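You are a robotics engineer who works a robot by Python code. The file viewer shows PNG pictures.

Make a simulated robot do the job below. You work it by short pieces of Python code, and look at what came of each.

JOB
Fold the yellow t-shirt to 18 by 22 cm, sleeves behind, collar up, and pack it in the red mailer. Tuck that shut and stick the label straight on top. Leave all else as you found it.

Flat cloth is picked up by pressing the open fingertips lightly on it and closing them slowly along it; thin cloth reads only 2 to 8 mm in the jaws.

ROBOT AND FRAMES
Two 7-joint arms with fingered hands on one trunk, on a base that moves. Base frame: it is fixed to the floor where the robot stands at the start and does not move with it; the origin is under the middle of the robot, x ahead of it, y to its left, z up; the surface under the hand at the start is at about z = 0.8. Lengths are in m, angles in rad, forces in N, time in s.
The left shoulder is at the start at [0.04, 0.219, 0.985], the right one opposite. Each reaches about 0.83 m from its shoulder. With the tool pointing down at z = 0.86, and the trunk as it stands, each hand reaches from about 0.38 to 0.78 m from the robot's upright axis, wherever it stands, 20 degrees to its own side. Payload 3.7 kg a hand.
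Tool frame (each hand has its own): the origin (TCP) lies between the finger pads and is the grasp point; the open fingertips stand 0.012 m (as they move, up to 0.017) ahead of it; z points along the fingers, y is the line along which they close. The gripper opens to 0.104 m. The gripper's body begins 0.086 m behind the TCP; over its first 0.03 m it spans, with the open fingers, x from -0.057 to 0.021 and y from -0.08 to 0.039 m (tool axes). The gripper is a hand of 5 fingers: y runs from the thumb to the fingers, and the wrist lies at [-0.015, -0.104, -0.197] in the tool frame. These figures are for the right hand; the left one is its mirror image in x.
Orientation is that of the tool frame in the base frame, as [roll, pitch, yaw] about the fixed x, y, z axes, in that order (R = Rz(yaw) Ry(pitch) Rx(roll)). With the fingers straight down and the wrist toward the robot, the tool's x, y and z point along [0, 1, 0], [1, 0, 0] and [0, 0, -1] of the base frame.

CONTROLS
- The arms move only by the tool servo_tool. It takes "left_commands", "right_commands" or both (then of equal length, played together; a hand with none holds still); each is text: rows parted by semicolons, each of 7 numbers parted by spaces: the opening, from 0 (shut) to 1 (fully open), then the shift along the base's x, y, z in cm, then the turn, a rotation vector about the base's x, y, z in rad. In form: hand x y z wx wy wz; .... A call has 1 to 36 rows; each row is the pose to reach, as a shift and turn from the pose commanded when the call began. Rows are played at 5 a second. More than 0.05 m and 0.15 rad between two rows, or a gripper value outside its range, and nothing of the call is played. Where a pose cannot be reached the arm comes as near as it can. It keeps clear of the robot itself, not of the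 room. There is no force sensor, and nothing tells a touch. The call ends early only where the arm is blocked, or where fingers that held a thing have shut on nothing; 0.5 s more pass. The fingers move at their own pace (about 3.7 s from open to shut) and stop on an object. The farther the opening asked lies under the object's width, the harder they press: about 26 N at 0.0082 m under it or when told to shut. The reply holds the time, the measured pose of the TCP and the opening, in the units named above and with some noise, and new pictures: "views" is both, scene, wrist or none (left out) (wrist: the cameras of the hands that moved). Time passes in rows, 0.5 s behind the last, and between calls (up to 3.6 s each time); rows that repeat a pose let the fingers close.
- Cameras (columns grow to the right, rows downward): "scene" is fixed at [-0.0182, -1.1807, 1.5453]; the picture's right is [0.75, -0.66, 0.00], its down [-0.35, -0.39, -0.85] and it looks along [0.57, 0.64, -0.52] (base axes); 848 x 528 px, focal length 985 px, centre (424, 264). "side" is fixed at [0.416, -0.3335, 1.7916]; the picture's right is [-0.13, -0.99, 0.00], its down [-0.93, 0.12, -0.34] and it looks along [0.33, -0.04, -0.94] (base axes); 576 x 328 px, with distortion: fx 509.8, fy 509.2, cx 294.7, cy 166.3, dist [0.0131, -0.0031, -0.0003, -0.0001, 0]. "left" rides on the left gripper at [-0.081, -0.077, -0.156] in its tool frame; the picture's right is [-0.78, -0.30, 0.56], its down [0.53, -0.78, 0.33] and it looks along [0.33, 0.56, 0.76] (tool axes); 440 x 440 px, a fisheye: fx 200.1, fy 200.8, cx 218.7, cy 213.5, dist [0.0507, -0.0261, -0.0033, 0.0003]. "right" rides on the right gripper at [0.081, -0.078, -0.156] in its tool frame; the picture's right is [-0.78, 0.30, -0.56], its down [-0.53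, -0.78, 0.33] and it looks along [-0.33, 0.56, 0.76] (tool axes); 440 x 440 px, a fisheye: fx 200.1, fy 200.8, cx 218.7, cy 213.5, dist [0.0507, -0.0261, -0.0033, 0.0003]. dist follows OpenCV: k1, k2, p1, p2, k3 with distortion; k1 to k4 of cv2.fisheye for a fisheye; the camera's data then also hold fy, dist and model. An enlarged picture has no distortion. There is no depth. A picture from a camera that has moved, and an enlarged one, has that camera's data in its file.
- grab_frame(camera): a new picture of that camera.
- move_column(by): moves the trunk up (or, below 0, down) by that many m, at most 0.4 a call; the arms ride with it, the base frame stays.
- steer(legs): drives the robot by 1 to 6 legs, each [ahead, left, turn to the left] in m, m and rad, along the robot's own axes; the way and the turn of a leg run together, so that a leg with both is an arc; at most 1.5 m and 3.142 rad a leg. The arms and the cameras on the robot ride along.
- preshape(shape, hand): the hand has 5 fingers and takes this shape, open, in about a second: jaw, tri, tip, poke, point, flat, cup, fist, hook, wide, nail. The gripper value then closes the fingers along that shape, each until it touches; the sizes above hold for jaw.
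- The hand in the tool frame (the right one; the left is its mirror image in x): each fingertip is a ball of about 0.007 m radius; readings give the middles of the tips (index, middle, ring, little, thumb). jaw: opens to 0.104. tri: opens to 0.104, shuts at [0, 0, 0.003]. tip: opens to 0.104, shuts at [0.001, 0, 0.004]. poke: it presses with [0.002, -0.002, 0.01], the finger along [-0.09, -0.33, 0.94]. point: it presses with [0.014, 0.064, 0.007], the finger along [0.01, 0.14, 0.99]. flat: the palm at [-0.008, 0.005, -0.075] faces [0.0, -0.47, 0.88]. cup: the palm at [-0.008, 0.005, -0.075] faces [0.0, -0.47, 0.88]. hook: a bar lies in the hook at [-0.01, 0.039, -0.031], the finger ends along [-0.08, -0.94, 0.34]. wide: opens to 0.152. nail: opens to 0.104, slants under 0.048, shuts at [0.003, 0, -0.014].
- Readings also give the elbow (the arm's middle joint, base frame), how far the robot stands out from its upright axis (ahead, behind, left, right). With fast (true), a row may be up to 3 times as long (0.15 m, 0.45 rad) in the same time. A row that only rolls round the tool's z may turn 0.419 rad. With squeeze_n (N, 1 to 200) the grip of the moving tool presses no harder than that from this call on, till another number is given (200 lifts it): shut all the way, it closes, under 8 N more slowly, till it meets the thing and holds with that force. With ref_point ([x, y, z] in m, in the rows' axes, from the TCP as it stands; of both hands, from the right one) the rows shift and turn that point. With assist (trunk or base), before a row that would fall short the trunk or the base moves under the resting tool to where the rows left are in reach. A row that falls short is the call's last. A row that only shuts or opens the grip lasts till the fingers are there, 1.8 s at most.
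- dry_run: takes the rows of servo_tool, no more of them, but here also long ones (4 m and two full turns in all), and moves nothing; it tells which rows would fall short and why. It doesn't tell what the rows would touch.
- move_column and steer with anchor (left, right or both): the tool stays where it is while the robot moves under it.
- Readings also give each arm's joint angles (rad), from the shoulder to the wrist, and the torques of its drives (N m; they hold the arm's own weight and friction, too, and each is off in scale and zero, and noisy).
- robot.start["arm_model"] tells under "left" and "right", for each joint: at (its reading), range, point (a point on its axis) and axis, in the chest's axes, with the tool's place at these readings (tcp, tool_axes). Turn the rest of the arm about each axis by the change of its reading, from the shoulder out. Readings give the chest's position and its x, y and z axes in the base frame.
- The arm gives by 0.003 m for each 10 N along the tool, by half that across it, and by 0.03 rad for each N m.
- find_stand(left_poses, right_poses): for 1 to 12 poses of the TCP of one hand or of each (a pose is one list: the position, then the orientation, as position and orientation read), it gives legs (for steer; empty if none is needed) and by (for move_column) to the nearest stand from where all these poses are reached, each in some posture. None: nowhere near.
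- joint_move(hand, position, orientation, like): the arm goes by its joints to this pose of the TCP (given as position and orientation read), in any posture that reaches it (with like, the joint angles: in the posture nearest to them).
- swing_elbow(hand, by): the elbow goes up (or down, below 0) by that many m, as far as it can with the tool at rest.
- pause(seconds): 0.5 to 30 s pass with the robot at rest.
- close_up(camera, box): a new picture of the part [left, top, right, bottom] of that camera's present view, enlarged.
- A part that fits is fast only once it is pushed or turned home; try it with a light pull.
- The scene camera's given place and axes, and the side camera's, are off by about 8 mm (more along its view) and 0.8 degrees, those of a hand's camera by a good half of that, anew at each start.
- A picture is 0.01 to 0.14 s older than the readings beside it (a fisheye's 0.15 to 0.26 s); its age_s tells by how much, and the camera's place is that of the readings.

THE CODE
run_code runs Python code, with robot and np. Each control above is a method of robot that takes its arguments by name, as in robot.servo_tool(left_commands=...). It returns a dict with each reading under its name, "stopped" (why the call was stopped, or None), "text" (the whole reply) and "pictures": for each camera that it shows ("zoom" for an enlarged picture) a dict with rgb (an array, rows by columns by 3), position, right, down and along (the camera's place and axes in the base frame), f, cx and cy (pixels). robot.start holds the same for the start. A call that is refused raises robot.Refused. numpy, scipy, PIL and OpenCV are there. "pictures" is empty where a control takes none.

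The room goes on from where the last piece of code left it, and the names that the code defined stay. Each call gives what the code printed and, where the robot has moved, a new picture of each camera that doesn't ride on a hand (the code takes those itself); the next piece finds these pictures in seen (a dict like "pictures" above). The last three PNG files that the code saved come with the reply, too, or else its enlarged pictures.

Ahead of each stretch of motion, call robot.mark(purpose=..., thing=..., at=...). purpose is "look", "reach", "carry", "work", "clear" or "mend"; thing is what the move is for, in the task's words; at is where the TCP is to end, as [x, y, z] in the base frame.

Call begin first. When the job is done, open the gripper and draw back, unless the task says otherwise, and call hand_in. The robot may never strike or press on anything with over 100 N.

Request:
begin()

```text
The code runs in /workdir/runs/start0.
time_s: 0.0
left_position: [0.5351, -0.0218, 0.9426]
left_orientation: [3.135, 0.004, 1.565]
left_opening: 0.1036
left_shape: jaw
left_fingertips: [[-0.0067, 0.0584, 0.0026], [0.0104, 0.0594, 0.0038], [0.0282, 0.0593, -0.0001], [0.0428, 0.0571, -0.02], [0.0002, -0.0598, 0.0028]]
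left_joint angles: [1.829, 0.215, -1.408, 1.499, -1.958, 1.606, -1.899]
left_joint torques: [15.56, 2.96, 9.07, -0.02, -0.75, -0.21, -0.18]
left_elbow: [0.3431, 0.2681, 1.068]
right_position: [0.3456, -0.4052, 0.9547]
right_orientation: [-3.131, -0.001, 1.574]
right_opening: 0.1036
right_shape: jaw
right_fingertips: [[0.0058, 0.0572, 0.0027], [-0.0111, 0.0591, 0.0038], [-0.0285, 0.0587, 0.0002], [-0.0425, 0.0574, -0.0186], [0.0002, -0.0589, 0.002]]
right_joint angles: [0.654, 2.093, -0.326, 2.131, 1.902, -1.061, 0.379]
right_joint torques: [2.92, 11.35, 4.03, -2.67, -0.3, 1.05, -0.01]
right_elbow: [-0.038, -0.4971, 1.1171]
trunk travel left (down, up): [-0.222, 0.25]
robot x, y, heading: [0.0006, 0.0006, 0.001]
stands out: [0.61, 0.43, 0.33, 0.57]
chest position: [0.0006, -0.0018, 0.9843]
chest axes: [[1.0, 0.0, -0.0005], [0.0, 1.0, 0.0019], [0.0005, -0.0019, 1.0]]
at 0 s; pictures: scene, side
```

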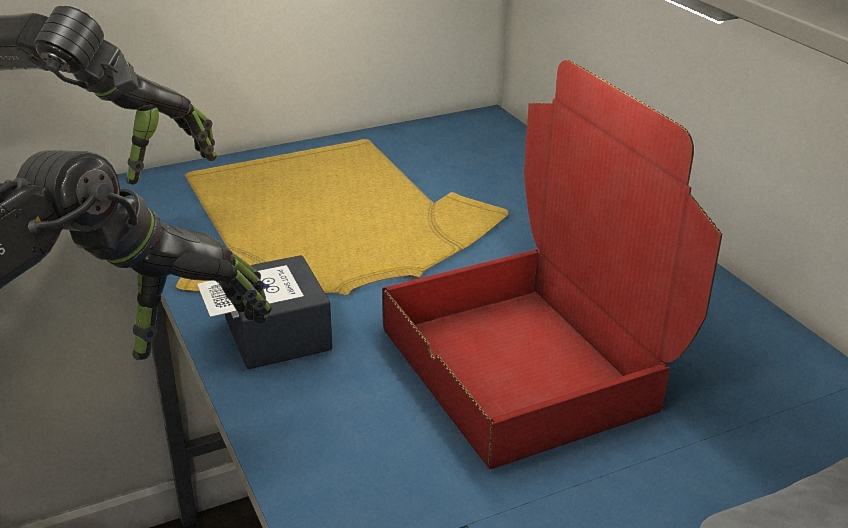

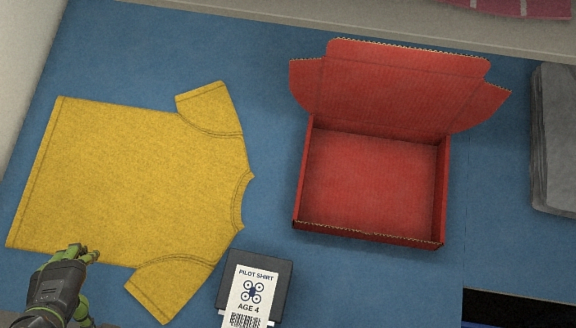

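```python
print(robot.start.keys())
for k,v in robot.start.items():
    if k not in ('pictures','text'): print(k, v)
for c,p in robot.start['pictures'].items():
    print(c,{k:(v if k!='rgb' else v.shape) for k,v in p.items()})
z=robot.close_up(camera='side',box=[0,60,280,328])
z2=robot.close_up(camera='side',box=[270,20,540,280])
z3=robot.close_up(camera='scene',box=[360,40,760,480])
print({k:(v if k!='rgb' else v.shape) for k,v in z['pictures']['zoom'].items()})
```

```text
dict_keys(['stopped', 'text', 'time_s', 'left_position', 'left_orientation', 'left_opening', 'left_shape', 'left_fingertips', 'left_joint angles', 'left_joint torques', 'left_elbow', 'right_position', 'right_orientation', 'right_opening', 'right_shape', 'right_fingertips', 'right_joint angles', 'right_joint torques', 'right_elbow', 'trunk travel left (down, up)', 'robot x, y, heading', 'stands out', 'chest position', 'chest axes', 'pictures', 'arm_model'])
stopped None
time_s 0.0
left_position [0.5351, -0.0218, 0.9426]
left_orientation [3.135, 0.004, 1.565]
left_opening 0.1036
left_shape jaw
left_fingertips [[-0.0067, 0.0584, 0.0026], [0.0104, 0.0594, 0.0038], [0.0282, 0.0593, -0.0001], [0.0428, 0.0571, -0.02], [0.0002, -0.0598, 0.0028]]
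left_joint angles [1.829, 0.215, -1.408, 1.499, -1.958, 1.606, -1.899]
left_joint torques [15.56, 2.96, 9.07, -0.02, -0.75, -0.21, -0.18]
left_elbow [0.3431, 0.2681, 1.068]
right_position [0.3456, -0.4052, 0.9547]
right_orientation [-3.131, -0.001, 1.574]
right_opening 0.1036
right_shape jaw
right_fingertips [[0.0058, 0.0572, 0.0027], [-0.0111, 0.0591, 0.0038], [-0.0285, 0.0587, 0.0002], [-0.0425, 0.0574, -0.0186], [0.0002, -0.0589, 0.002]]
right_joint angles [0.654, 2.093, -0.326, 2.131, 1.902, -1.061, 0.379]
right_joint torques [2.92, 11.35, 4.03, -2.67, -0.3, 1.05, -0.01]
right_elbow [-0.038, -0.4971, 1.1171]
trunk travel left (down, up) [-0.222, 0.25]
robot x, y, heading [0.0006, 0.0006, 0.001]
stands out [0.61, 0.43, 0.33, 0.57]
chest position [0.0006, -0.0018, 0.9843]
chest axes [[1.0, 0.0, -0.0005], [0.0, 1.0, 0.0019], [0.0005, -0.0019, 1.0]]
arm_model {'left': {'at': [1.8298, 0.21537, -1.40848, 1.49854, -1.95756, 1.60553, -1.89892], 'range': [[-1.15192, 2.96706], [-0.40143, 2.56563], [-2.56563, 2.56563], [0.03491, 2.51327], [-2.86234, 2.86234], [-2.00713, 2.00713], [-3.00197, 3.00197]], 'point': [[0.0395, 0.1525, 0.0003], [0.0395, 0.221, 0.0002], [0.1293, 0.2414, 0.024], [0.3422, 0.2696, 0.0838], [0.3824, 0.1867, 0.11], [0.4282, -0.0016, 0.1558], [0.4616, -0.0021, 0.1121]], 'axis': [[0.0, -1.0, 0.0019], [-0.2566, 0.0018, 0.9665], [-0.9442, -0.2141, -0.2503], [0.2866, -0.1597, -0.9446], [-0.2301, 0.9457, -0.2296], [0.7532, 0.3225, 0.5734], [-0.6079, 0.0082, 0.7939]], 'slides': [False, False, False, False, False, False, False], 'tcp': [0.5341, -0.0184, -0.0406], 'tool_axes': [[0.0048, 1.0, -0.0067], [1.0, -0.0047, 0.0077], [0.0077, -0.0067, -0.9999]]}, 'right': {'at': [0.65397, 2.09195, -0.32707, 2.13087, 1.90189, -1.06203, 0.37786], 'range': [[-1.15192, 2.96706],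 [-0.40143, 2.56563], [-2.56563, 2.56563], [0.03491, 2.51327], [-2.86234, 2.86234], [-2.00713, 2.00713], [-3.00197, 3.00197]], 'point': [[0.0395, -0.1488, 0.0009], [0.0395, -0.2173, 0.001], [0.0106, -0.2998, 0.0388], [-0.0383, -0.4953, 0.1339], [0.0546, -0.4812, 0.1529], [0.242, -0.4165, 0.171], [0.2747, -0.4165, 0.1268]], 'axis': [[0.0, -1.0, 0.0019], [-0.7933, -0.0011, -0.6088], [-0.3031, -0.8665, 0.3966], [-0.245, 0.4731, 0.8463], [0.9413, 0.3253, 0.0907], [0.2994, -0.9281, 0.2214], [0.5949, 0.0001, -0.8038]], 'slides': [False, False, False, False, False, False, False], 'tcp': [0.3447, -0.4016, -0.0272], 'tool_axes': [[-0.003, 1.0, -0.0021], [1.0, 0.003, -0.0086], [-0.0086, -0.0021, -1.0]]}}
scene {'position': array([-0.0182, -1.1807,  1.5453]), 'right': array([ 0.7476, -0.6641,  0.    ]), 'down': array([-0.348 , -0.3917, -0.8517]), 'along': array([ 0.5657,  0.6368, -0.524 ]), 'f': 985.3, 'cx': 424.0, 'cy': 264.0, 'age_s': 0.087, 'rgb': (528, 848, 3)}
right {'position': array([ 0.2691, -0.3236,  1.1113]), 'right': array([ 0.3046, -0.7753,  0.5533]), 'down': array([-0.7788, -0.5371, -0.324 ]), 'along': array([ 0.5484, -0.3322, -0.7674]), 'f': 200.1, 'cx': 218.7, 'cy': 213.5, 'fy': 200.8, 'dist': array([ 0.0507, -0.0261, -0.0033,  0.0003]), 'model': 'fisheye', 'age_s': 0.208, 'rgb': (440, 440, 3)}
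left {'position': array([ 0.456 , -0.1018,  1.0964]), 'right': array([-0.2966, -0.7772, -0.5549]), 'down': array([-0.7726,  0.5369, -0.339 ]), 'along': array([ 0.5614,  0.3282, -0.7597]), 'f': 200.1, 'cx': 218.7, 'cy': 213.5, 'fy': 200.8, 'dist': array([ 0.0507, -0.0261, -0.0033,  0.0003]), 'model': 'fisheye', 'age_s': 0.215, 'rgb': (440, 440, 3)}
side {'position': array([ 0.416 , -0.3335,  1.7916]), 'right': array([-0.1316, -0.9913,  0.    ]), 'down': array([-0.9339,  0.124 , -0.3352]), 'along': array([ 0.3323, -0.0441, -0.9421]), 'f': 509.8, 'cx': 294.7, 'cy': 166.3, 'fy': 509.2, 'dist': array([ 0.0131, -0.0031, -0.0003, -0.0001,  0.    ]), 'model': 'radial', 'age_s': 0.076, 'rgb': (328, 576, 3)}
{'position': array([ 0.416 , -0.3335,  1.7916]), 'right': array([-0.1316, -0.9913,  0.    ]), 'down': array([-0.9339,  0.124 , -0.3352]), 'along': array([ 0.3323, -0.0441, -0.9421]), 'f': 620.7, 'cx': 358.1, 'cy': 129.3, 'age_s': 0.076, 'rgb': (326, 576, 3)}
at 0 s; pictures: 002_zoom.png, 003_zoom.png, 004_zoom.png
```

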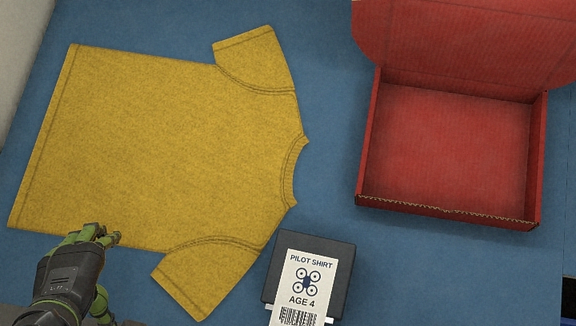

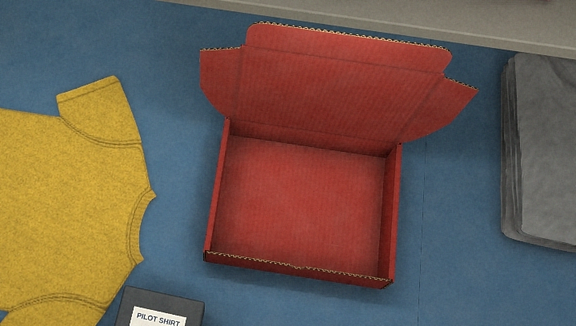

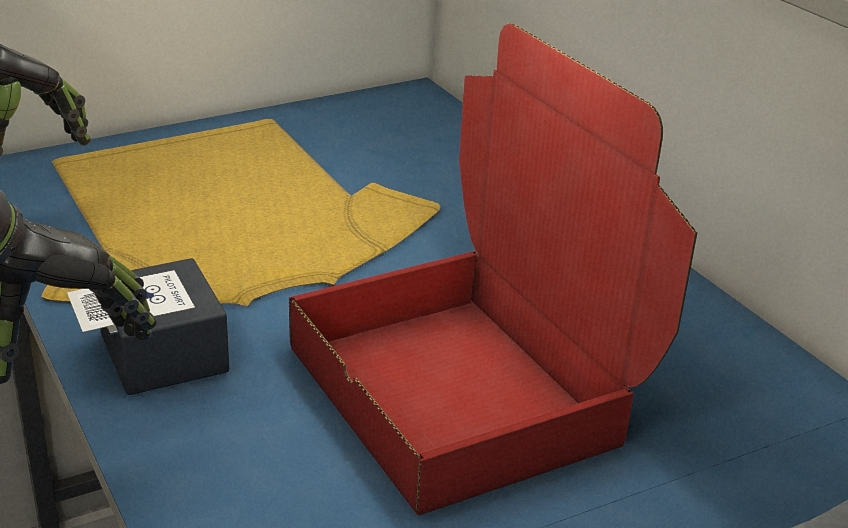

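```python
from PIL import Image
import cv2
def save(p,name,scale=1):
    im=Image.fromarray(p['rgb'])
    if scale!=1: im=im.resize((int(im.width*scale),int(im.height*scale)),Image.LANCZOS)
    im.save(name)
l=robot.grab_frame(camera='left')['pictures']['left']
r=robot.grab_frame(camera='right')['pictures']['right']
save(l,'l.png',2);save(r,'r.png',2)
z=robot.close_up(camera='side',box=[150,130,330,328])['pictures']['zoom']
save(z,'z.png',1.5)
```

```text
at 0 s; pictures: l.png, r.png, z.png
```

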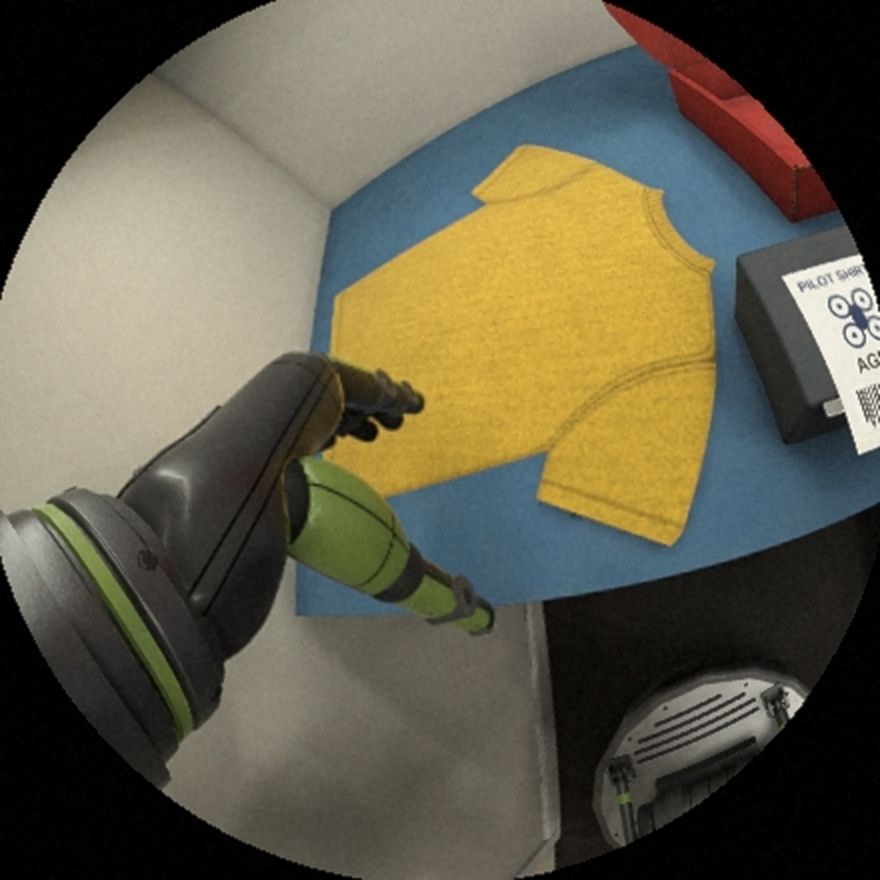

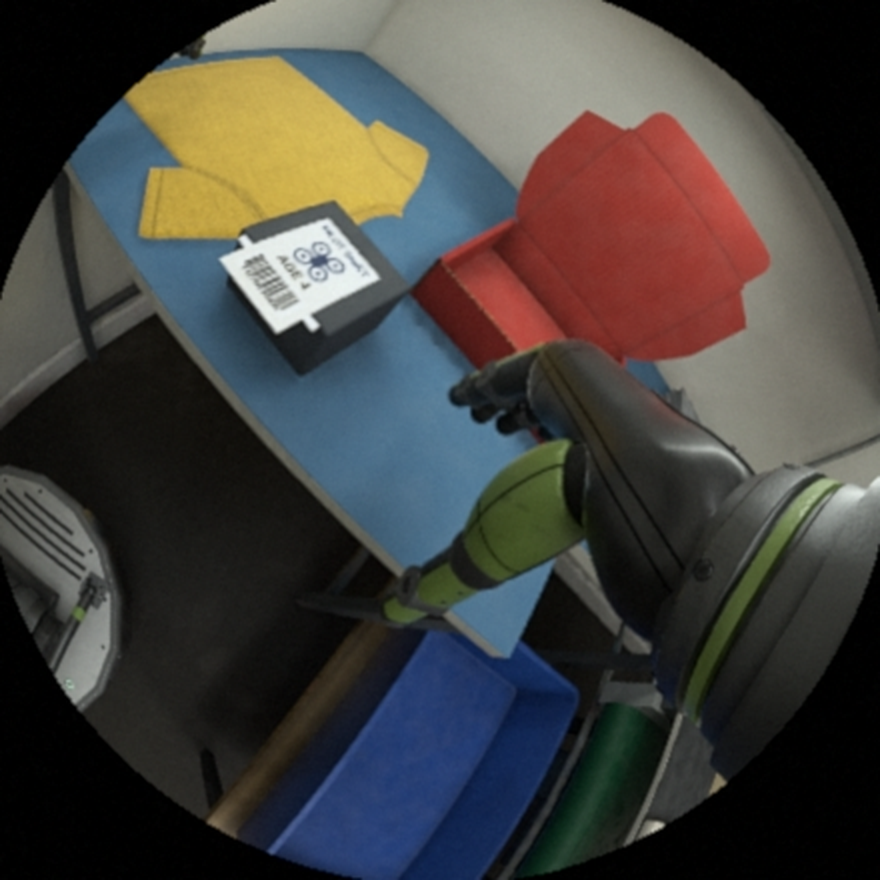

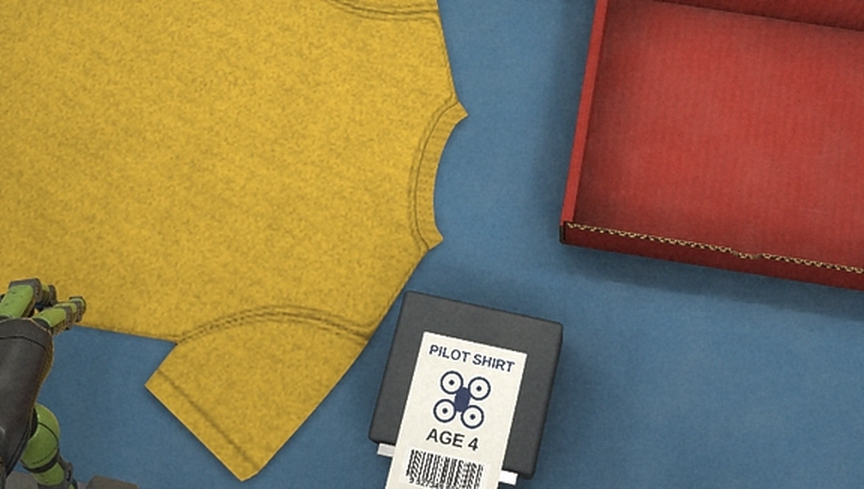

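```python
from scipy.spatial.transform import Rotation as Rot
def ray(p,u,v):
    fx=p['f'];fy=p.get('fy',fx)
    K=np.array([[fx,0,p['cx']],[0,fy,p['cy']],[0,0,1.]])
    pt=np.array([[[u,v]]],float)
    m=p.get('model')
    if m=='fisheye':
        xd=(u-p['cx'])/fx; yd=(v-p['cy'])/fy; rd=np.hypot(xd,yd); k=p['dist']; th=rd
        for i in range(20):
            f=th*(1+k[0]*th**2+k[1]*th**4+k[2]*th**6+k[3]*th**8)-rd
            df=1+3*k[0]*th**2+5*k[1]*th**4+7*k[2]*th**6+9*k[3]*th**8
            th-=f/df
        s=np.sin(th)/max(rd,1e-9)
        d=np.array([xd*s,yd*s,np.cos(th)])
    elif m=='radial':
        n=cv2.undistortPoints(pt,K,np.array(p['dist']))[0,0]; d=np.array([n[0],n[1],1])
    else:
        d=np.array([(u-p['cx'])/fx,(v-p['cy'])/fy,1])
    w=d[0]*np.array(p['right'])+d[1]*np.array(p['down'])+d[2]*np.array(p['along'])
    return np.array(p['position'],float), w/np.linalg.norm(w)
def onz(p,u,v,z):
    o,d=ray(p,u,v); return o+d*(z-o[2])/d[2]
def proj(p,X):
    X=np.array(X,float)-p['position']
    c=np.array([X@p['right'],X@p['down'],X@p['along']])
    fx=p['f'];fy=p.get('fy',fx); m=p.get('model')
    if m=='fisheye':
        r=np.hypot(c[0],c[1]); th=np.arctan2(r,c[2]);k=p['dist']
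        td=th*(1+k[0]*th**2+k[1]*th**4+k[2]*th**6+k[3]*th**8)
        x,y=c[0]/r*td,c[1]/r*td
    else:
        x,y=c[0]/c[2],c[1]/c[2]
        if m=='radial':
            k=p['dist'];r2=x*x+y*y;g=1+k[0]*r2+k[1]*r2*r2+k[4]*r2**3
            x,y=x*g+2*k[2]*x*y+k[3]*(r2+2*x*x), y*g+k[2]*(r2+2*y*y)+2*k[3]*x*y
    return np.array([fx*x+p['cx'],fy*y+p['cy']])
def tri(obs):
    A=np.zeros((3,3));b=np.zeros(3);rs=[]
    for p,u,v in obs:
        o,d=ray(p,u,v);M=np.eye(3)-np.outer(d,d);A+=M;b+=M@o;rs.append((o,M))
    X=np.linalg.solve(A,b)
    return X,[round(float(np.linalg.norm(M@(X-o))),4) for o,M in rs]
np.set_printoptions(precision=4,suppress=True)
S0=robot.start['pictures']['scene'];D0=robot.start['pictures']['side'];L0=l;R0=r
save(S0,'s0.png',2);save(D0,'d0.png',3)
```

```text
at 0 s; pictures: s0.png, d0.png
```

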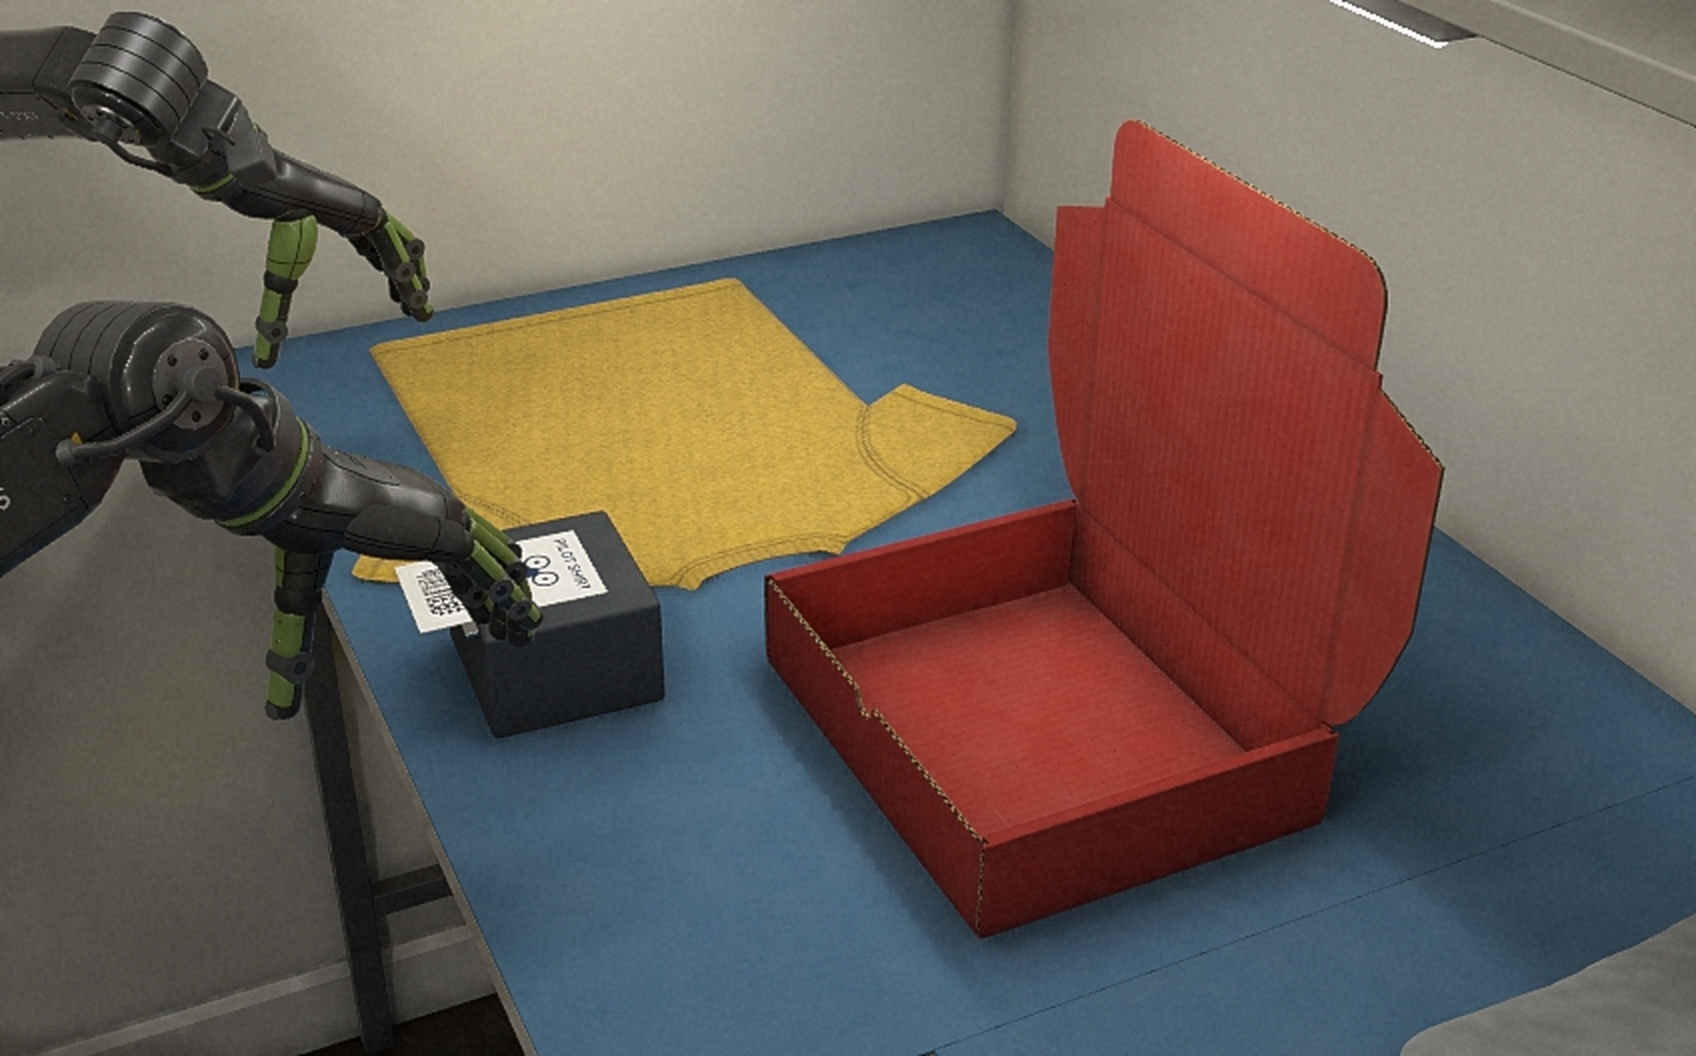

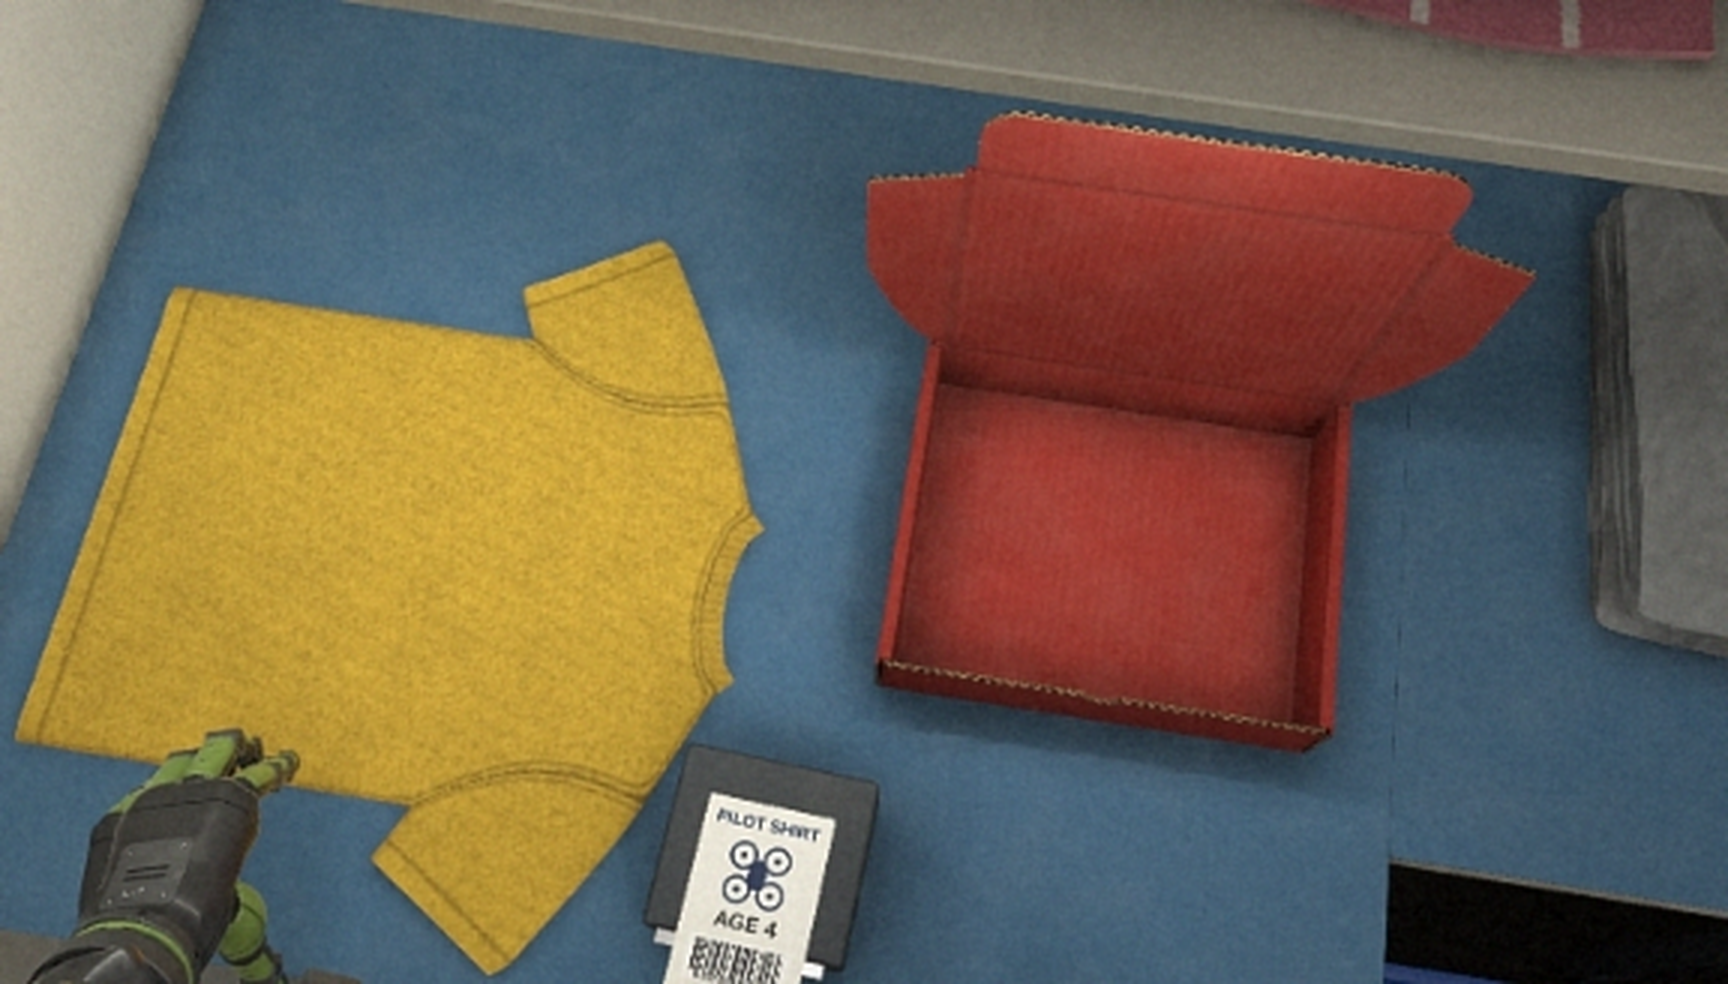

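```python
def sc(u,v,s): return ((u+0.5)/s-0.5,(v+0.5)/s-0.5)
pts={
'hemN':dict(S=(371,349),D=(17,739)),
'hemF':dict(S=(738,279),D=(174,289),L=(335,296)),
'pitF':dict(S=(867,404),D=(533,340),L=(488,204)),
'cufF1':dict(S=(905,384),D=(525,288),L=(472,191)),
'cufF2':dict(S=(1017,426),D=(665,240),L=(525,144),R=(378,121)),
'colF':dict(S=(840,553),D=(764,528),L=(663,191),R=(402,216)),
'colN':dict(S=(695,590),D=(734,682),L=(714,264)),
'pitN':dict(D=(410,805),L=(548,451),R=(184,166)),
'cufN1':dict(D=(372,859),L=(537,499),R=(149,168)),
'cufN2':dict(S=(353,576),D=(491,975),L=(672,545),R=(139,237)),
'boxFLtop':dict(S=(767,577),D=(880,659),L=(797,167),R=(439,260)),
'boxFLbot':dict(S=(768,660),D=(879,684),L=(793,220),R=(413,292)),
'boxFRtop':dict(S=(985,845),D=(1332,731)),
'boxFRbot':dict(S=(981,937),D=(1308,752)),
'boxBLtop':dict(S=(1074,501),D=(933,343)),
'boxBRtop':dict(S=(1337,731),D=(1351,405)),
'lidL':dict(S=(1108,198),D=(975,169),R=(634,129)),
'lidR':dict(S=(1381,375),D=(1450,235),R=(744,283)),
'earL':dict(S=(1058,207),D=(868,181),R=(587,111)),
'earR':dict(S=(1444,467),D=(1535,273),R=(746,327)),
'labFL':dict(S=(574,531),D=(711,794),L=(782,275),R=(329,218)),
'labFR':dict(S=(607,592),D=(835,819),R=(381,279)),
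'labNL':dict(S=(396,568),L=(858,453),R=(220,259)),
'labNR':dict(S=(420,632),R=(276,333)),
'blkFL':dict(S=(606,511),D=(692,745),L=(738,257),R=(334,201)),
'blkFR':dict(S=(659,603),D=(879,783),R=(410,290)),
'tabcorner':dict(S=(997,210),L=(331,210),R=(364,52)),
}
cams={'S':(S0,2),'D':(D0,3),'L':(L0,2),'R':(R0,2)}
for k,o in pts.items():
    X,res=tri([(cams[c][0],*sc(*uv,cams[c][1])) for c,uv in o.items()])
    print(k,X,list(o.keys()),res)
print()
for k,o in list(pts.items())[:10]:
    print(k,{c:onz(cams[c][0],*sc(*uv,cams[c][1]),0.803)[:2] for c,uv in o.items()})
```

```text
hemN [0.6728 0.1982 0.8062] ['S', 'D'] [0.0021, 0.0021]
hemF [0.9905 0.1054 0.806 ] ['S', 'D', 'L'] [0.0005, 0.0007, 0.001]
pitF [ 0.9156 -0.1506  0.8069] ['S', 'D', 'L'] [0.0008, 0.0026, 0.002]
cufF1 [ 0.9575 -0.1483  0.8106] ['S', 'D', 'L'] [0.0023, 0.0035, 0.0021]
cufF2 [ 0.9745 -0.2232  0.8042] ['S', 'D', 'L', 'R'] [0.0282, 0.0259, 0.0305, 0.0787]
colF [ 0.7549 -0.2986  0.8007] ['S', 'D', 'L', 'R'] [0.0031, 0.0036, 0.0055, 0.0074]
colN [ 0.6502 -0.268   0.8036] ['S', 'D', 'L'] [0.0016, 0.0037, 0.0032]
pitN [ 0.5998 -0.0506  0.7875] ['D', 'L', 'R'] [0.0041, 0.0045, 0.0014]
cufN1 [ 0.5678 -0.0242  0.7878] ['D', 'L', 'R'] [0.0035, 0.0043, 0.0027]
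cufN2 [ 0.4827 -0.1016  0.8008] ['S', 'D', 'L', 'R'] [0.0043, 0.0068, 0.004, 0.0071]
boxFLtop [ 0.6345 -0.3648  0.8657] ['S', 'D', 'L', 'R'] [0.0028, 0.0067, 0.0074, 0.0083]
boxFLbot [ 0.6346 -0.3652  0.8038] ['S', 'D', 'L', 'R'] [0.0014, 0.007, 0.0058, 0.0057]
boxFRtop [ 0.5622 -0.6311  0.8585] ['S', 'D'] [0.0031, 0.0031]
boxFRbot [ 0.5607 -0.6326  0.7952] ['S', 'D'] [0.0033, 0.0033]
boxBLtop [ 0.8531 -0.4252  0.8622] ['S', 'D'] [0.003, 0.003]
boxBRtop [ 0.7758 -0.6953  0.8597] ['S', 'D'] [0.0062, 0.0062]
lidL [ 0.849 -0.44   1.082] ['S', 'D', 'R'] [0.0051, 0.0029, 0.003]
lidR [ 0.7811 -0.6842  1.0799] ['S', 'D', 'R'] [0.006, 0.0063, 0.0018]
earL [ 0.8671 -0.3841  1.0521] ['S', 'D', 'R'] [0.0067, 0.0026, 0.0049]
earR [ 0.7647 -0.7383  1.0527] ['S', 'D', 'R'] [0.0069, 0.006, 0.0015]
labFL [ 0.5655 -0.2539  0.8758] ['S', 'D', 'L', 'R'] [0.0033, 0.0054, 0.0046, 0.0062]
labFR [ 0.5435 -0.3229  0.8706] ['S', 'D', 'R'] [0.004, 0.0027, 0.0059]
labNL [ 0.4549 -0.2186  0.8762] ['S', 'L', 'R'] [0.0045, 0.0001, 0.0044]
labNR [ 0.4299 -0.2882  0.8758] ['S', 'R'] [0.0041, 0.0041]
blkFL [ 0.5973 -0.2437  0.8718] ['S', 'D', 'L', 'R'] [0.0046, 0.0042, 0.0044, 0.0072]
blkFR [ 0.5616 -0.3511  0.867 ] ['S', 'D', 'R'] [0.0052, 0.0023, 0.0069]
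tabcorner [1.2932 0.0741 0.7952] ['S', 'L', 'R'] [0.0038, 0.0107, 0.014]

hemN {'S': array([0.6739, 0.2051]), 'D': array([0.6755, 0.1989])}
hemF {'S': array([0.9946, 0.11  ]), 'D': array([0.9917, 0.106 ]), 'L': array([0.9968, 0.1087])}
pitF {'S': array([ 0.9207, -0.1461]), 'D': array([ 0.9176, -0.1472]), 'L': array([ 0.9214, -0.1532])}
cufF1 {'S': array([ 0.9671, -0.141 ]), 'D': array([ 0.9598, -0.1438]), 'L': array([ 0.9744, -0.1511])}
cufF2 {'S': array([ 0.9841, -0.2516]), 'D': array([ 0.9856, -0.2471]), 'L': array([ 0.9967, -0.2582]), 'R': array([ 0.9356, -0.1525])}
colF {'S': array([ 0.7568, -0.2993]), 'D': array([ 0.7554, -0.2953]), 'L': array([ 0.7568, -0.3036]), 'R': array([ 0.738 , -0.2982])}
colN {'S': array([ 0.6513, -0.2689]), 'D': array([ 0.6516, -0.2645]), 'L': array([ 0.6484, -0.2707])}
pitN {'D': array([ 0.5991, -0.0513]), 'L': array([ 0.5913, -0.0574]), 'R': array([ 0.5828, -0.063 ])}
cufN1 {'D': array([ 0.5683, -0.0266]), 'L': array([ 0.561 , -0.0321]), 'R': array([ 0.5522, -0.0361])}
cufN2 {'S': array([ 0.4853, -0.0979]), 'D': array([ 0.488 , -0.0979]), 'L': array([ 0.4803, -0.1049]), 'R': array([ 0.4734, -0.1087])}
at 0 s; pictures: none, as the robot has not moved
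```

```python
TH=np.radians(-16.3)
U=np.array([np.cos(TH),np.sin(TH),0]);V=np.array([-np.sin(TH),np.cos(TH),0]);Z=np.array([0,0,1.])
M=np.stack([U,V,Z],1)
def T(X): return M.T@np.array(X,float)
def B(x): return M@np.array(x,float)
def tz(c,u,v,z): return T(onz(cams[c][0],*sc(u,v,cams[c][1]),z))
for k,o in pts.items():
    if k=='cufF2': o={a:b for a,b in o.items() if a!='R'}
    X,res=tri([(cams[c][0],*sc(*uv,cams[c][1])) for c,uv in o.items()])
    print(k,T(X))
print('front edge',tz('S',330,600,.8),tz('S',535,1050,.8),tz('L',297,615,.8),tz('L',700,577,.8),tz('R',510,657,.8),tz('R',150,290,.8))
print('left edge',tz('S',240,348,.8),tz('S',997,210,.8),tz('D',205,0,.8),tz('D',0,545,.8),tz('L',297,615,.8))
print('back edge',tz('S',1696,712,.8))
print('right',tz('D',1390,860,.8),tz('D',1728,915,.8),tz('D',1385,980,.8))
print('leg foot',tz('S',380,1050,0),tz('R',92,358,0),tz('L',540,850,0))
print('base rim',[ (onz(R0,*sc(u,v,2),z)) for z in (0.2,0.3) for u,v in [(122,600),(90,510),(20,470),(90,700)]])
print('base rim',[ (onz(L0,*sc(u,v,2),z)) for z in (0.2,0.3) for u,v in [(595,810),(640,715),(740,668),(800,682)]])
for z in (1.2,1.3,1.4): print('shelf',z,tz('D',345,0,z),tz('D',1728,195,z),tz('S',1480,38,z),tz('S',1696,125,z))
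```

```text
hemN [0.5901 0.379  0.8062]
hemF [0.9211 0.3791 0.806 ]
pitF [0.9211 0.1124 0.8069]
cufF1 [0.9606 0.1264 0.8106]
cufF2 [1.014  0.0342 0.8075]
colF [ 0.8083 -0.0747  0.8007]
colN [ 0.6992 -0.0748  0.8036]
pitN [0.5899 0.1198 0.7875]
cufN1 [0.5517 0.1361 0.7878]
cufN2 [0.4918 0.038  0.8008]
boxFLtop [ 0.7114 -0.1721  0.8657]
boxFLbot [ 0.7116 -0.1725  0.8038]
boxFRtop [ 0.7168 -0.448   0.8585]
boxFRbot [ 0.7157 -0.4498  0.7952]
boxBLtop [ 0.9381 -0.1686  0.8622]
boxBRtop [ 0.9397 -0.4496  0.8597]
lidL [ 0.9384 -0.184   1.082 ]
lidR [ 0.9417 -0.4375  1.0799]
earL [ 0.9401 -0.1253  1.0521]
earR [ 0.9412 -0.494   1.0527]
labFL [ 0.614  -0.085   0.8758]
labFR [ 0.6123 -0.1573  0.8706]
labNL [ 0.4979 -0.0822  0.8762]
labNR [ 0.4936 -0.156   0.8758]
blkFL [ 0.6417 -0.0663  0.8718]
blkFR [ 0.6376 -0.1793  0.867 ]
tabcorner [1.2204 0.434  0.7952]
front edge [0.4728 0.0238 0.8   ] [ 0.4742 -0.4296  0.8   ] [0.4701 0.4232 0.8   ] [0.4645 0.0193 0.8   ] [ 0.472  -0.5118  0.8   ] [ 0.4647 -0.0311  0.8   ]
left edge [0.4904 0.4415 0.8   ] [1.2178 0.4325 0.8   ] [1.1685 0.434  0.8   ] [0.7182 0.4387 0.8   ] [0.4701 0.4232 0.8   ]
back edge [ 1.2184 -0.4688  0.8   ]
right [ 0.6505 -0.5029  0.8   ] [ 0.649  -0.7125  0.8   ] [ 0.577  -0.5028  0.8   ]
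leg foot [0.4996 0.4006 0.    ] [0.4937 0.3994 0.    ] [-0.3189  0.4747  0.    ]
base rim [array([ 0.1365, -0.2171,  0.2   ]), array([ 0.2571, -0.0674,  0.2   ]), array([0.2248, 0.1267, 0.2   ]), array([-0.1047, -0.2326,  0.2   ]), array([ 0.1511, -0.2288,  0.3   ]), array([ 0.2584, -0.0955,  0.3   ]), array([0.2297, 0.0773, 0.3   ]), array([-0.0637, -0.2426,  0.3   ])]
base rim [array([0.0329, 0.2618, 0.2   ]), array([0.23  , 0.0946, 0.2   ]), array([ 0.2279, -0.1293,  0.2   ]), array([ 0.1239, -0.234 ,  0.2   ]), array([0.0801, 0.2212, 0.3   ]), array([0.2552, 0.0727, 0.3   ]), array([ 0.2533, -0.1263,  0.3   ]), array([ 0.161 , -0.2193,  0.3   ])]
shelf 1.2 [0.906  0.1132 1.2   ] [ 0.8981 -0.5163  1.2   ] [ 1.0993 -0.3074  1.2   ] [ 1.103  -0.4637  1.2   ]
shelf 1.3 [0.8362 0.0597 1.3   ] [ 0.8296 -0.4634  1.3   ] [ 0.8719 -0.548   1.3   ] [ 0.8744 -0.6591  1.3   ]
shelf 1.4 [0.7663 0.0062 1.4   ] [ 0.7611 -0.4105  1.4   ] [ 0.6444 -0.7887  1.4   ] [ 0.6459 -0.8545  1.4   ]
at 0 s; pictures: none, as the robot has not moved
```

```python
AM=robot.start['arm_model']
def fk(side,q):
    m=AM[side];R=np.eye(3);t=np.zeros(3);P=[]
    for i in range(7):
        a=np.array(m['axis'][i]);a=a/np.linalg.norm(a);p=np.array(m['point'][i])
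        P.append(R@p+t)
        Ri=Rot.from_rotvec(a*(q[i]-m['at'][i])).as_matrix()
        t=R@(p-Ri@p)+t;R=R@Ri
    return R@np.array(m['tcp'])+t, R@np.array(m['tool_axes']).T, np.array(P)
for s in('left','right'):
    p,R,P=fk(s,np.zeros(7));print(s,p,R,P,sep='\n')
r_=robot.dry_run(left_commands='1 10 10 -5 0 0 0')
print(r_)
R0d=np.array([[0,1,0],[1,0,0],[0,0,-1.]]).T
def Rt(yaw=0,pitch=0,roll=0):
    # tool orientation in base; yaw about z (deg, left +), pitch: fingers lean along tool +y (deg), roll about the closing line
    return M@Rot.from_euler('z',yaw,degrees=True).as_matrix()@Rot.from_euler('y',-pitch,degrees=True).as_matrix()@Rot.from_euler('x',roll,degrees=True).as_matrix()@R0d
def pose(x,R): return list(map(float,B(x)))+list(map(float,Rot.from_matrix(R).as_euler('xyz')))
r_=robot.find_stand(left_poses=[pose([.6,.34,.815],Rt()),pose([.91,.34,.815],Rt())],right_poses=[pose([.52,.07,.815],Rt()),pose([.99,.07,.815],Rt())])
print(r_)
```

```text
left
[ 0.0045  0.2044 -0.8302]
[[ 0.      0.7989 -0.6015]
 [ 1.     -0.0013 -0.0017]
 [-0.0022 -0.6016 -0.7988]]
[[ 0.0395  0.1525  0.0003]
 [ 0.0395  0.221   0.0002]
 [ 0.0396  0.2208 -0.095 ]
 [ 0.0597  0.2204 -0.317 ]
 [ 0.0397  0.2202 -0.4106]
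 [ 0.0398  0.2197 -0.6098]
 [ 0.0397  0.2197 -0.6648]]
right
[ 0.0046 -0.204  -0.8295]
[[-0.0001  0.799  -0.6014]
 [ 1.     -0.0011 -0.0016]
 [-0.002  -0.6014 -0.799 ]]
[[ 0.0395 -0.1488  0.0009]
 [ 0.0395 -0.2173  0.001 ]
 [ 0.0395 -0.2175 -0.0942]
 [ 0.0596 -0.2179 -0.3162]
 [ 0.0397 -0.2181 -0.4099]
 [ 0.0398 -0.2185 -0.609 ]
 [ 0.0398 -0.2187 -0.664 ]]
{'stopped': None, 'text': 'every row is in reach\nleft fingertips at the last pose, as now bent (base frame): [[0.693, 0.073, 0.891], [0.694, 0.09, 0.89], [0.695, 0.107, 0.894], [0.692, 0.122, 0.913], [0.576, 0.079, 0.891]]', 'every row is in reach': '', 'left fingertips at the last pose, as now bent (base frame)': [[0.693, 0.073, 0.891], [0.694, 0.09, 0.89], [0.695, 0.107, 0.894], [0.692, 0.122, 0.913], [0.576, 0.079, 0.891]], 'pictures': {}}
{'stopped': None, 'text': 'legs: [[0.3, -0.075, 0.0]]\nby: -0.1', 'legs': [[0.3, -0.075, 0.0]], 'by': -0.1, 'pictures': {}}
at 0 s; pictures: scene, side
```

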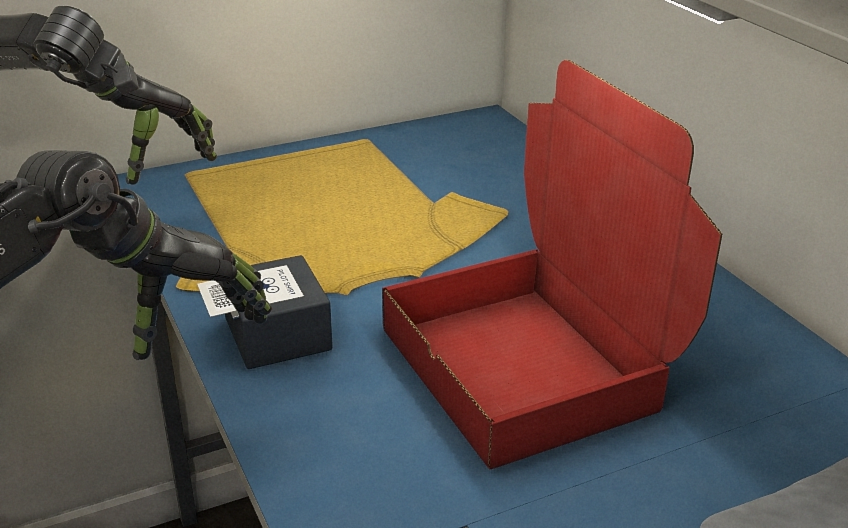

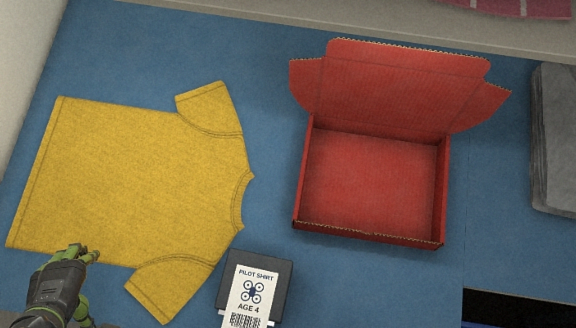

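```python
def jac(side,q):
    m=AM[side];R=np.eye(3);t=np.zeros(3);P=[];A=[]
    for i in range(7):
        a=np.array(m['axis'][i]);a=a/np.linalg.norm(a);p=np.array(m['point'][i])
        P.append(R@p+t);A.append(R@a)
        Ri=Rot.from_rotvec(a*(q[i]-m['at'][i])).as_matrix()
        t=R@(p-Ri@p)+t;R=R@Ri
    x=R@np.array(m['tcp'])+t;Rr=R@np.array(m['tool_axes']).T
    J=np.array([np.r_[np.cross(A[i],x-P[i]),A[i]] for i in range(7)]).T
    return x,Rr,np.array(P),J
def ik(side,q,x,R,n=40):
    q=np.array(q,float);rg=np.array(AM[side]['range'])
    for i in range(n):
        p,Rr,P,J=jac(side,q)
        e=np.r_[x-p,Rot.from_matrix(R@Rr.T).as_rotvec()]
        if np.linalg.norm(e)<2e-4:break
        W=np.diag([1,1,1,.3,.3,.3]);Jw=W@J
        dq=Jw.T@np.linalg.solve(Jw@Jw.T+1e-4*np.eye(6),W@e)
        dq*=min(1,0.2/np.abs(dq).max())
        q=np.clip(q+dq,rg[:,0]+.03,rg[:,1]-.03)
    return q,np.linalg.norm(e[:3]),np.linalg.norm(e[3:]),P
from scipy.spatial.transform import Slerp
def simpath(side,q,stand,wps,verbose=True):
    # stand: u,v,heading rel. table (deg),chest z
    Rc=M@Rot.from_euler('z',stand[2],degrees=True).as_matrix();c=B([stand[0],stand[1],stand[3]])
    out=[]
    for x,R in wps:
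        p0,R0_,_=fk(side,q);x1=Rc.T@(B(x)-c);R1=Rc.T@R
        sl=Slerp([0,1],Rot.from_matrix([R0_,R1]));n=max(2,int(np.linalg.norm(x1-p0)/0.03)+1);mv=-9;mz=9
        for s in np.linspace(0,1,n+1)[1:]:
            q,e,er,P=ik(side,q,p0+(x1-p0)*s,sl(s).as_matrix())
            el=T(Rc@P[3]+c);mv=max(mv,el[1])
        if verbose:print(side,np.round(x,2),'err %.3f %.2f'%(e,er),'elb',np.round(el,2),'maxv %.2f'%mv,'wr',np.round(T(Rc@P[5]+c),2),np.round(q,1))
    return q
qL=robot.start['left_joint angles'];qR=robot.start['right_joint angles']
for stand in [(0.2,-0.05,16,0.984),(0.28,-0.05,16,0.984),(0.28,-0.12,16,0.984),(0.25,-0.05,16,1.1)]:
    print(stand)
    simpath('left',qL,stand,[([.6,.33,.815],Rt()),([.74,.33,.815],Rt()),([.91,.33,.815],Rt()),([.68,.36,.815],Rt()),([.68,-.05,.815],Rt())])
    simpath('right',qR,stand,[([.525,.08,.815],Rt()),([.8,.08,.815],Rt()),([.985,.08,.815],Rt()),([.83,.36,.815],Rt(60)),([.83,-.05,.815],Rt(60))])
```

```text
(0.2, -0.05, 16, 0.984)
left [0.6  0.33 0.82] err 0.000 0.00 elb [0.24 0.48 0.98] maxv 0.48 wr [0.5  0.34 1.01] [ 1.5  1.2 -1.4  2.  -1.9  1.1 -2.5]
left [0.74 0.33 0.82] err 0.000 0.00 elb [0.36 0.43 0.98] maxv 0.48 wr [0.64 0.34 1.01] [ 1.5  0.7 -1.4  1.4 -1.9  1.1 -2.7]
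left [0.91 0.33 0.82] err 0.038 0.45 elb [0.49 0.25 0.99] maxv 0.42 wr [0.77 0.33 1.  ] [ 1.6  0.1 -1.5  0.3 -1.6  0.9 -2.9]
left [0.68 0.36 0.82] err 0.000 0.00 elb [0.3  0.47 1.01] maxv 0.47 wr [0.58 0.37 1.01] [ 1.7  1.  -1.6  1.6 -1.8  1.  -2.7]
left [ 0.68 -0.05  0.82] err 0.000 0.00 elb [0.48 0.24 1.03] maxv 0.46 wr [ 0.58 -0.04  1.01] [ 1.7  0.  -1.6  1.6 -2.1  1.4 -1.7]
right [0.52 0.08 0.82] err 0.167 0.53 elb [ 0.58 -0.34  1.1 ] maxv -0.34 wr [ 0.51 -0.06  1.06] [-1.1  2.5  1.4  2.3  1.3 -1.7  2.4]
right [0.8  0.08 0.82] err 0.183 0.36 elb [ 0.58 -0.34  1.1 ] maxv -0.34 wr [ 0.74 -0.09  1.07] [-1.1  2.5  1.2  1.5  1.3 -1.2  1.6]
right [0.98 0.08 0.82] err 0.335 0.56 elb [ 0.58 -0.34  1.09] maxv -0.34 wr [ 0.86 -0.24  1.12] [-1.1  2.5  1.   0.8  1.5 -1.   1.1]
right [0.83 0.36 0.82] err 0.468 0.76 elb [ 0.58 -0.34  1.1 ] maxv -0.34 wr [ 0.82 -0.17  1.12] [-1.1  2.5  1.2  1.1  1.7 -0.7  0.5]
right [ 0.83 -0.05  0.82] err 0.002 0.00 elb [ 0.58 -0.34  1.09] maxv -0.34 wr [ 0.79 -0.15  1.01] [-1.1  2.5  0.9  1.3  2.3 -0.7 -0.4]
(0.28, -0.05, 16, 0.984)
left [0.6  0.33 0.82] err 0.000 0.00 elb [0.24 0.49 0.98] maxv 0.49 wr [0.5  0.34 1.01] [ 1.5  1.4 -1.4  2.3 -1.9  1.1 -2.5]
left [0.74 0.33 0.82] err 0.000 0.00 elb [0.37 0.47 0.98] maxv 0.49 wr [0.64 0.34 1.01] [ 1.5  1.  -1.4  1.8 -1.9  1.1 -2.6]
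left [0.91 0.33 0.82] err 0.001 0.03 elb [0.51 0.36 0.99] maxv 0.46 wr [0.81 0.34 1.01] [ 1.6  0.4 -1.5  0.8 -1.7  1.  -3. ]
left [0.68 0.36 0.82] err 0.000 0.00 elb [0.31 0.49 0.99] maxv 0.49 wr [0.58 0.37 1.01] [ 1.6  1.2 -1.5  1.9 -1.8  1.1 -2.6]
left [ 0.68 -0.05  0.82] err 0.000 0.00 elb [0.56 0.26 1.  ] maxv 0.49 wr [ 0.58 -0.04  1.01] [ 1.6  0.1 -1.5  1.9 -2.1  1.6 -1.6]
right [0.52 0.08 0.82] err 0.194 0.76 elb [ 0.66 -0.34  1.1 ] maxv -0.34 wr [ 0.54 -0.07  1.06] [-1.1  2.5  1.5  2.4  1.5 -1.8  2.8]
right [0.8  0.08 0.82] err 0.154 0.34 elb [ 0.66 -0.34  1.1 ] maxv -0.34 wr [ 0.75 -0.06  1.06] [-1.1  2.5  1.2  1.8  1.2 -1.4  1.8]
right [0.98 0.08 0.82] err 0.256 0.46 elb [ 0.66 -0.34  1.09] maxv -0.34 wr [ 0.9  -0.16  1.1 ] [-1.1  2.5  1.1  1.1  1.4 -1.1  1.3]
right [0.83 0.36 0.82] err 0.427 0.73 elb [ 0.66 -0.34  1.1 ] maxv -0.34 wr [ 0.85 -0.12  1.11] [-1.1  2.5  1.2  1.3  1.5 -0.7  0.8]
right [ 0.83 -0.05  0.82] err 0.000 0.00 elb [ 0.64 -0.39  1.08] maxv -0.35 wr [ 0.79 -0.15  1.01] [-1.1  2.3  1.   1.7  1.8 -0.7  0.1]
(0.28, -0.12, 16, 0.984)
left [0.6  0.33 0.82] err 0.000 0.00 elb [0.21 0.42 0.98] maxv 0.42 wr [0.5  0.34 1.01] [ 1.5  1.5 -1.4  2.1 -1.7  1.1 -2.8]
left [0.74 0.33 0.82] err 0.000 0.00 elb [0.35 0.41 0.98] maxv 0.42 wr [0.64 0.34 1.01] [ 1.5  1.1 -1.4  1.6 -1.8  1.1 -2.8]
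left [0.91 0.33 0.82] err 0.014 0.36 elb [0.52 0.28 0.99] maxv 0.40 wr [0.81 0.35 1.01] [ 1.6  0.4 -1.5  0.5 -1.6  1.  -3. ]
left [0.68 0.36 0.82] err 0.000 0.00 elb [0.29 0.42 0.99] maxv 0.42 wr [0.58 0.37 1.01] [ 1.6  1.3 -1.5  1.8 -1.7  1.  -2.9]
left [ 0.68 -0.05  0.82] err 0.000 0.00 elb [0.53 0.26 1.01] maxv 0.42 wr [ 0.58 -0.04  1.01] [ 1.7  0.3 -1.6  2.1 -2.1  1.5 -1.6]
right [0.52 0.08 0.82] err 0.261 0.89 elb [ 0.66 -0.41  1.1 ] maxv -0.41 wr [ 0.57 -0.13  1.08] [-1.1  2.5  1.5  2.3  1.5 -1.8  2.8]
right [0.8  0.08 0.82] err 0.238 0.51 elb [ 0.66 -0.41  1.1 ] maxv -0.41 wr [ 0.77 -0.14  1.08] [-1.1  2.5  1.3  1.7  1.2 -1.4  1.9]
right [0.98 0.08 0.82] err 0.333 0.58 elb [ 0.66 -0.41  1.1 ] maxv -0.41 wr [ 0.9  -0.24  1.11] [-1.1  2.5  1.1  1.1  1.4 -1.1  1.4]
right [0.83 0.36 0.82] err 0.508 0.84 elb [ 0.66 -0.41  1.1 ] maxv -0.41 wr [ 0.86 -0.19  1.12] [-1.1  2.5  1.3  1.3  1.4 -0.7  0.9]
right [ 0.83 -0.05  0.82] err 0.014 0.03 elb [ 0.66 -0.41  1.09] maxv -0.41 wr [ 0.79 -0.16  1.02] [-1.1  2.5  1.   1.6  1.8 -0.6  0.2]
(0.25, -0.05, 16, 1.1)
left [0.6  0.33 0.82] err 0.000 0.00 elb [0.25 0.49 1.07] maxv 0.49 wr [0.5  0.34 1.01] [ 1.3  1.3 -1.6  2.1 -2.2  0.9 -2.3]
left [0.74 0.33 0.82] err 0.000 0.00 elb [0.37 0.46 1.06] maxv 0.49 wr [0.64 0.34 1.01] [ 1.4  0.9 -1.6  1.6 -2.1  0.9 -2.5]
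left [0.91 0.33 0.82] err 0.014 0.37 elb [0.52 0.28 1.05] maxv 0.44 wr [0.81 0.35 1.01] [ 1.4  0.1 -1.5  0.3 -1.6  0.8 -3. ]
left [0.68 0.36 0.82] err 0.000 0.00 elb [0.31 0.48 1.08] maxv 0.48 wr [0.58 0.37 1.01] [ 1.5  1.1 -1.7  1.8 -2.   0.8 -2.5]
left [ 0.68 -0.05  0.82] err 0.000 0.00 elb [0.53 0.25 1.04] maxv 0.48 wr [ 0.58 -0.04  1.01] [ 1.4  0.  -1.7  1.8 -2.4  1.5 -1.6]
right [0.52 0.08 0.82] err 0.252 0.84 elb [ 0.63 -0.34  1.21] maxv -0.34 wr [ 0.53 -0.08  1.11] [-1.1  2.5  1.2  2.5  1.1 -1.7  3. ]
right [0.8  0.08 0.82] err 0.216 0.44 elb [ 0.63 -0.34  1.21] maxv -0.34 wr [ 0.75 -0.09  1.11] [-1.1  2.5  1.   1.7  1.  -1.1  2. ]
right [0.98 0.08 0.82] err 0.326 0.56 elb [ 0.63 -0.34  1.21] maxv -0.34 wr [ 0.88 -0.19  1.16] [-1.1  2.5  0.9  1.1  1.3 -0.8  1.5]
right [0.83 0.36 0.82] err 0.478 0.79 elb [ 0.63 -0.34  1.21] maxv -0.34 wr [ 0.84 -0.13  1.18] [-1.1  2.5  1.1  1.3  1.3 -0.5  1. ]
right [ 0.83 -0.05  0.82] err 0.040 0.07 elb [ 0.63 -0.34  1.2 ] maxv -0.34 wr [ 0.8  -0.16  1.04] [-1.1  2.5  0.6  1.6  2.2 -0.2 -0.3]
at 0 s; pictures: none, as the robot has not moved
```

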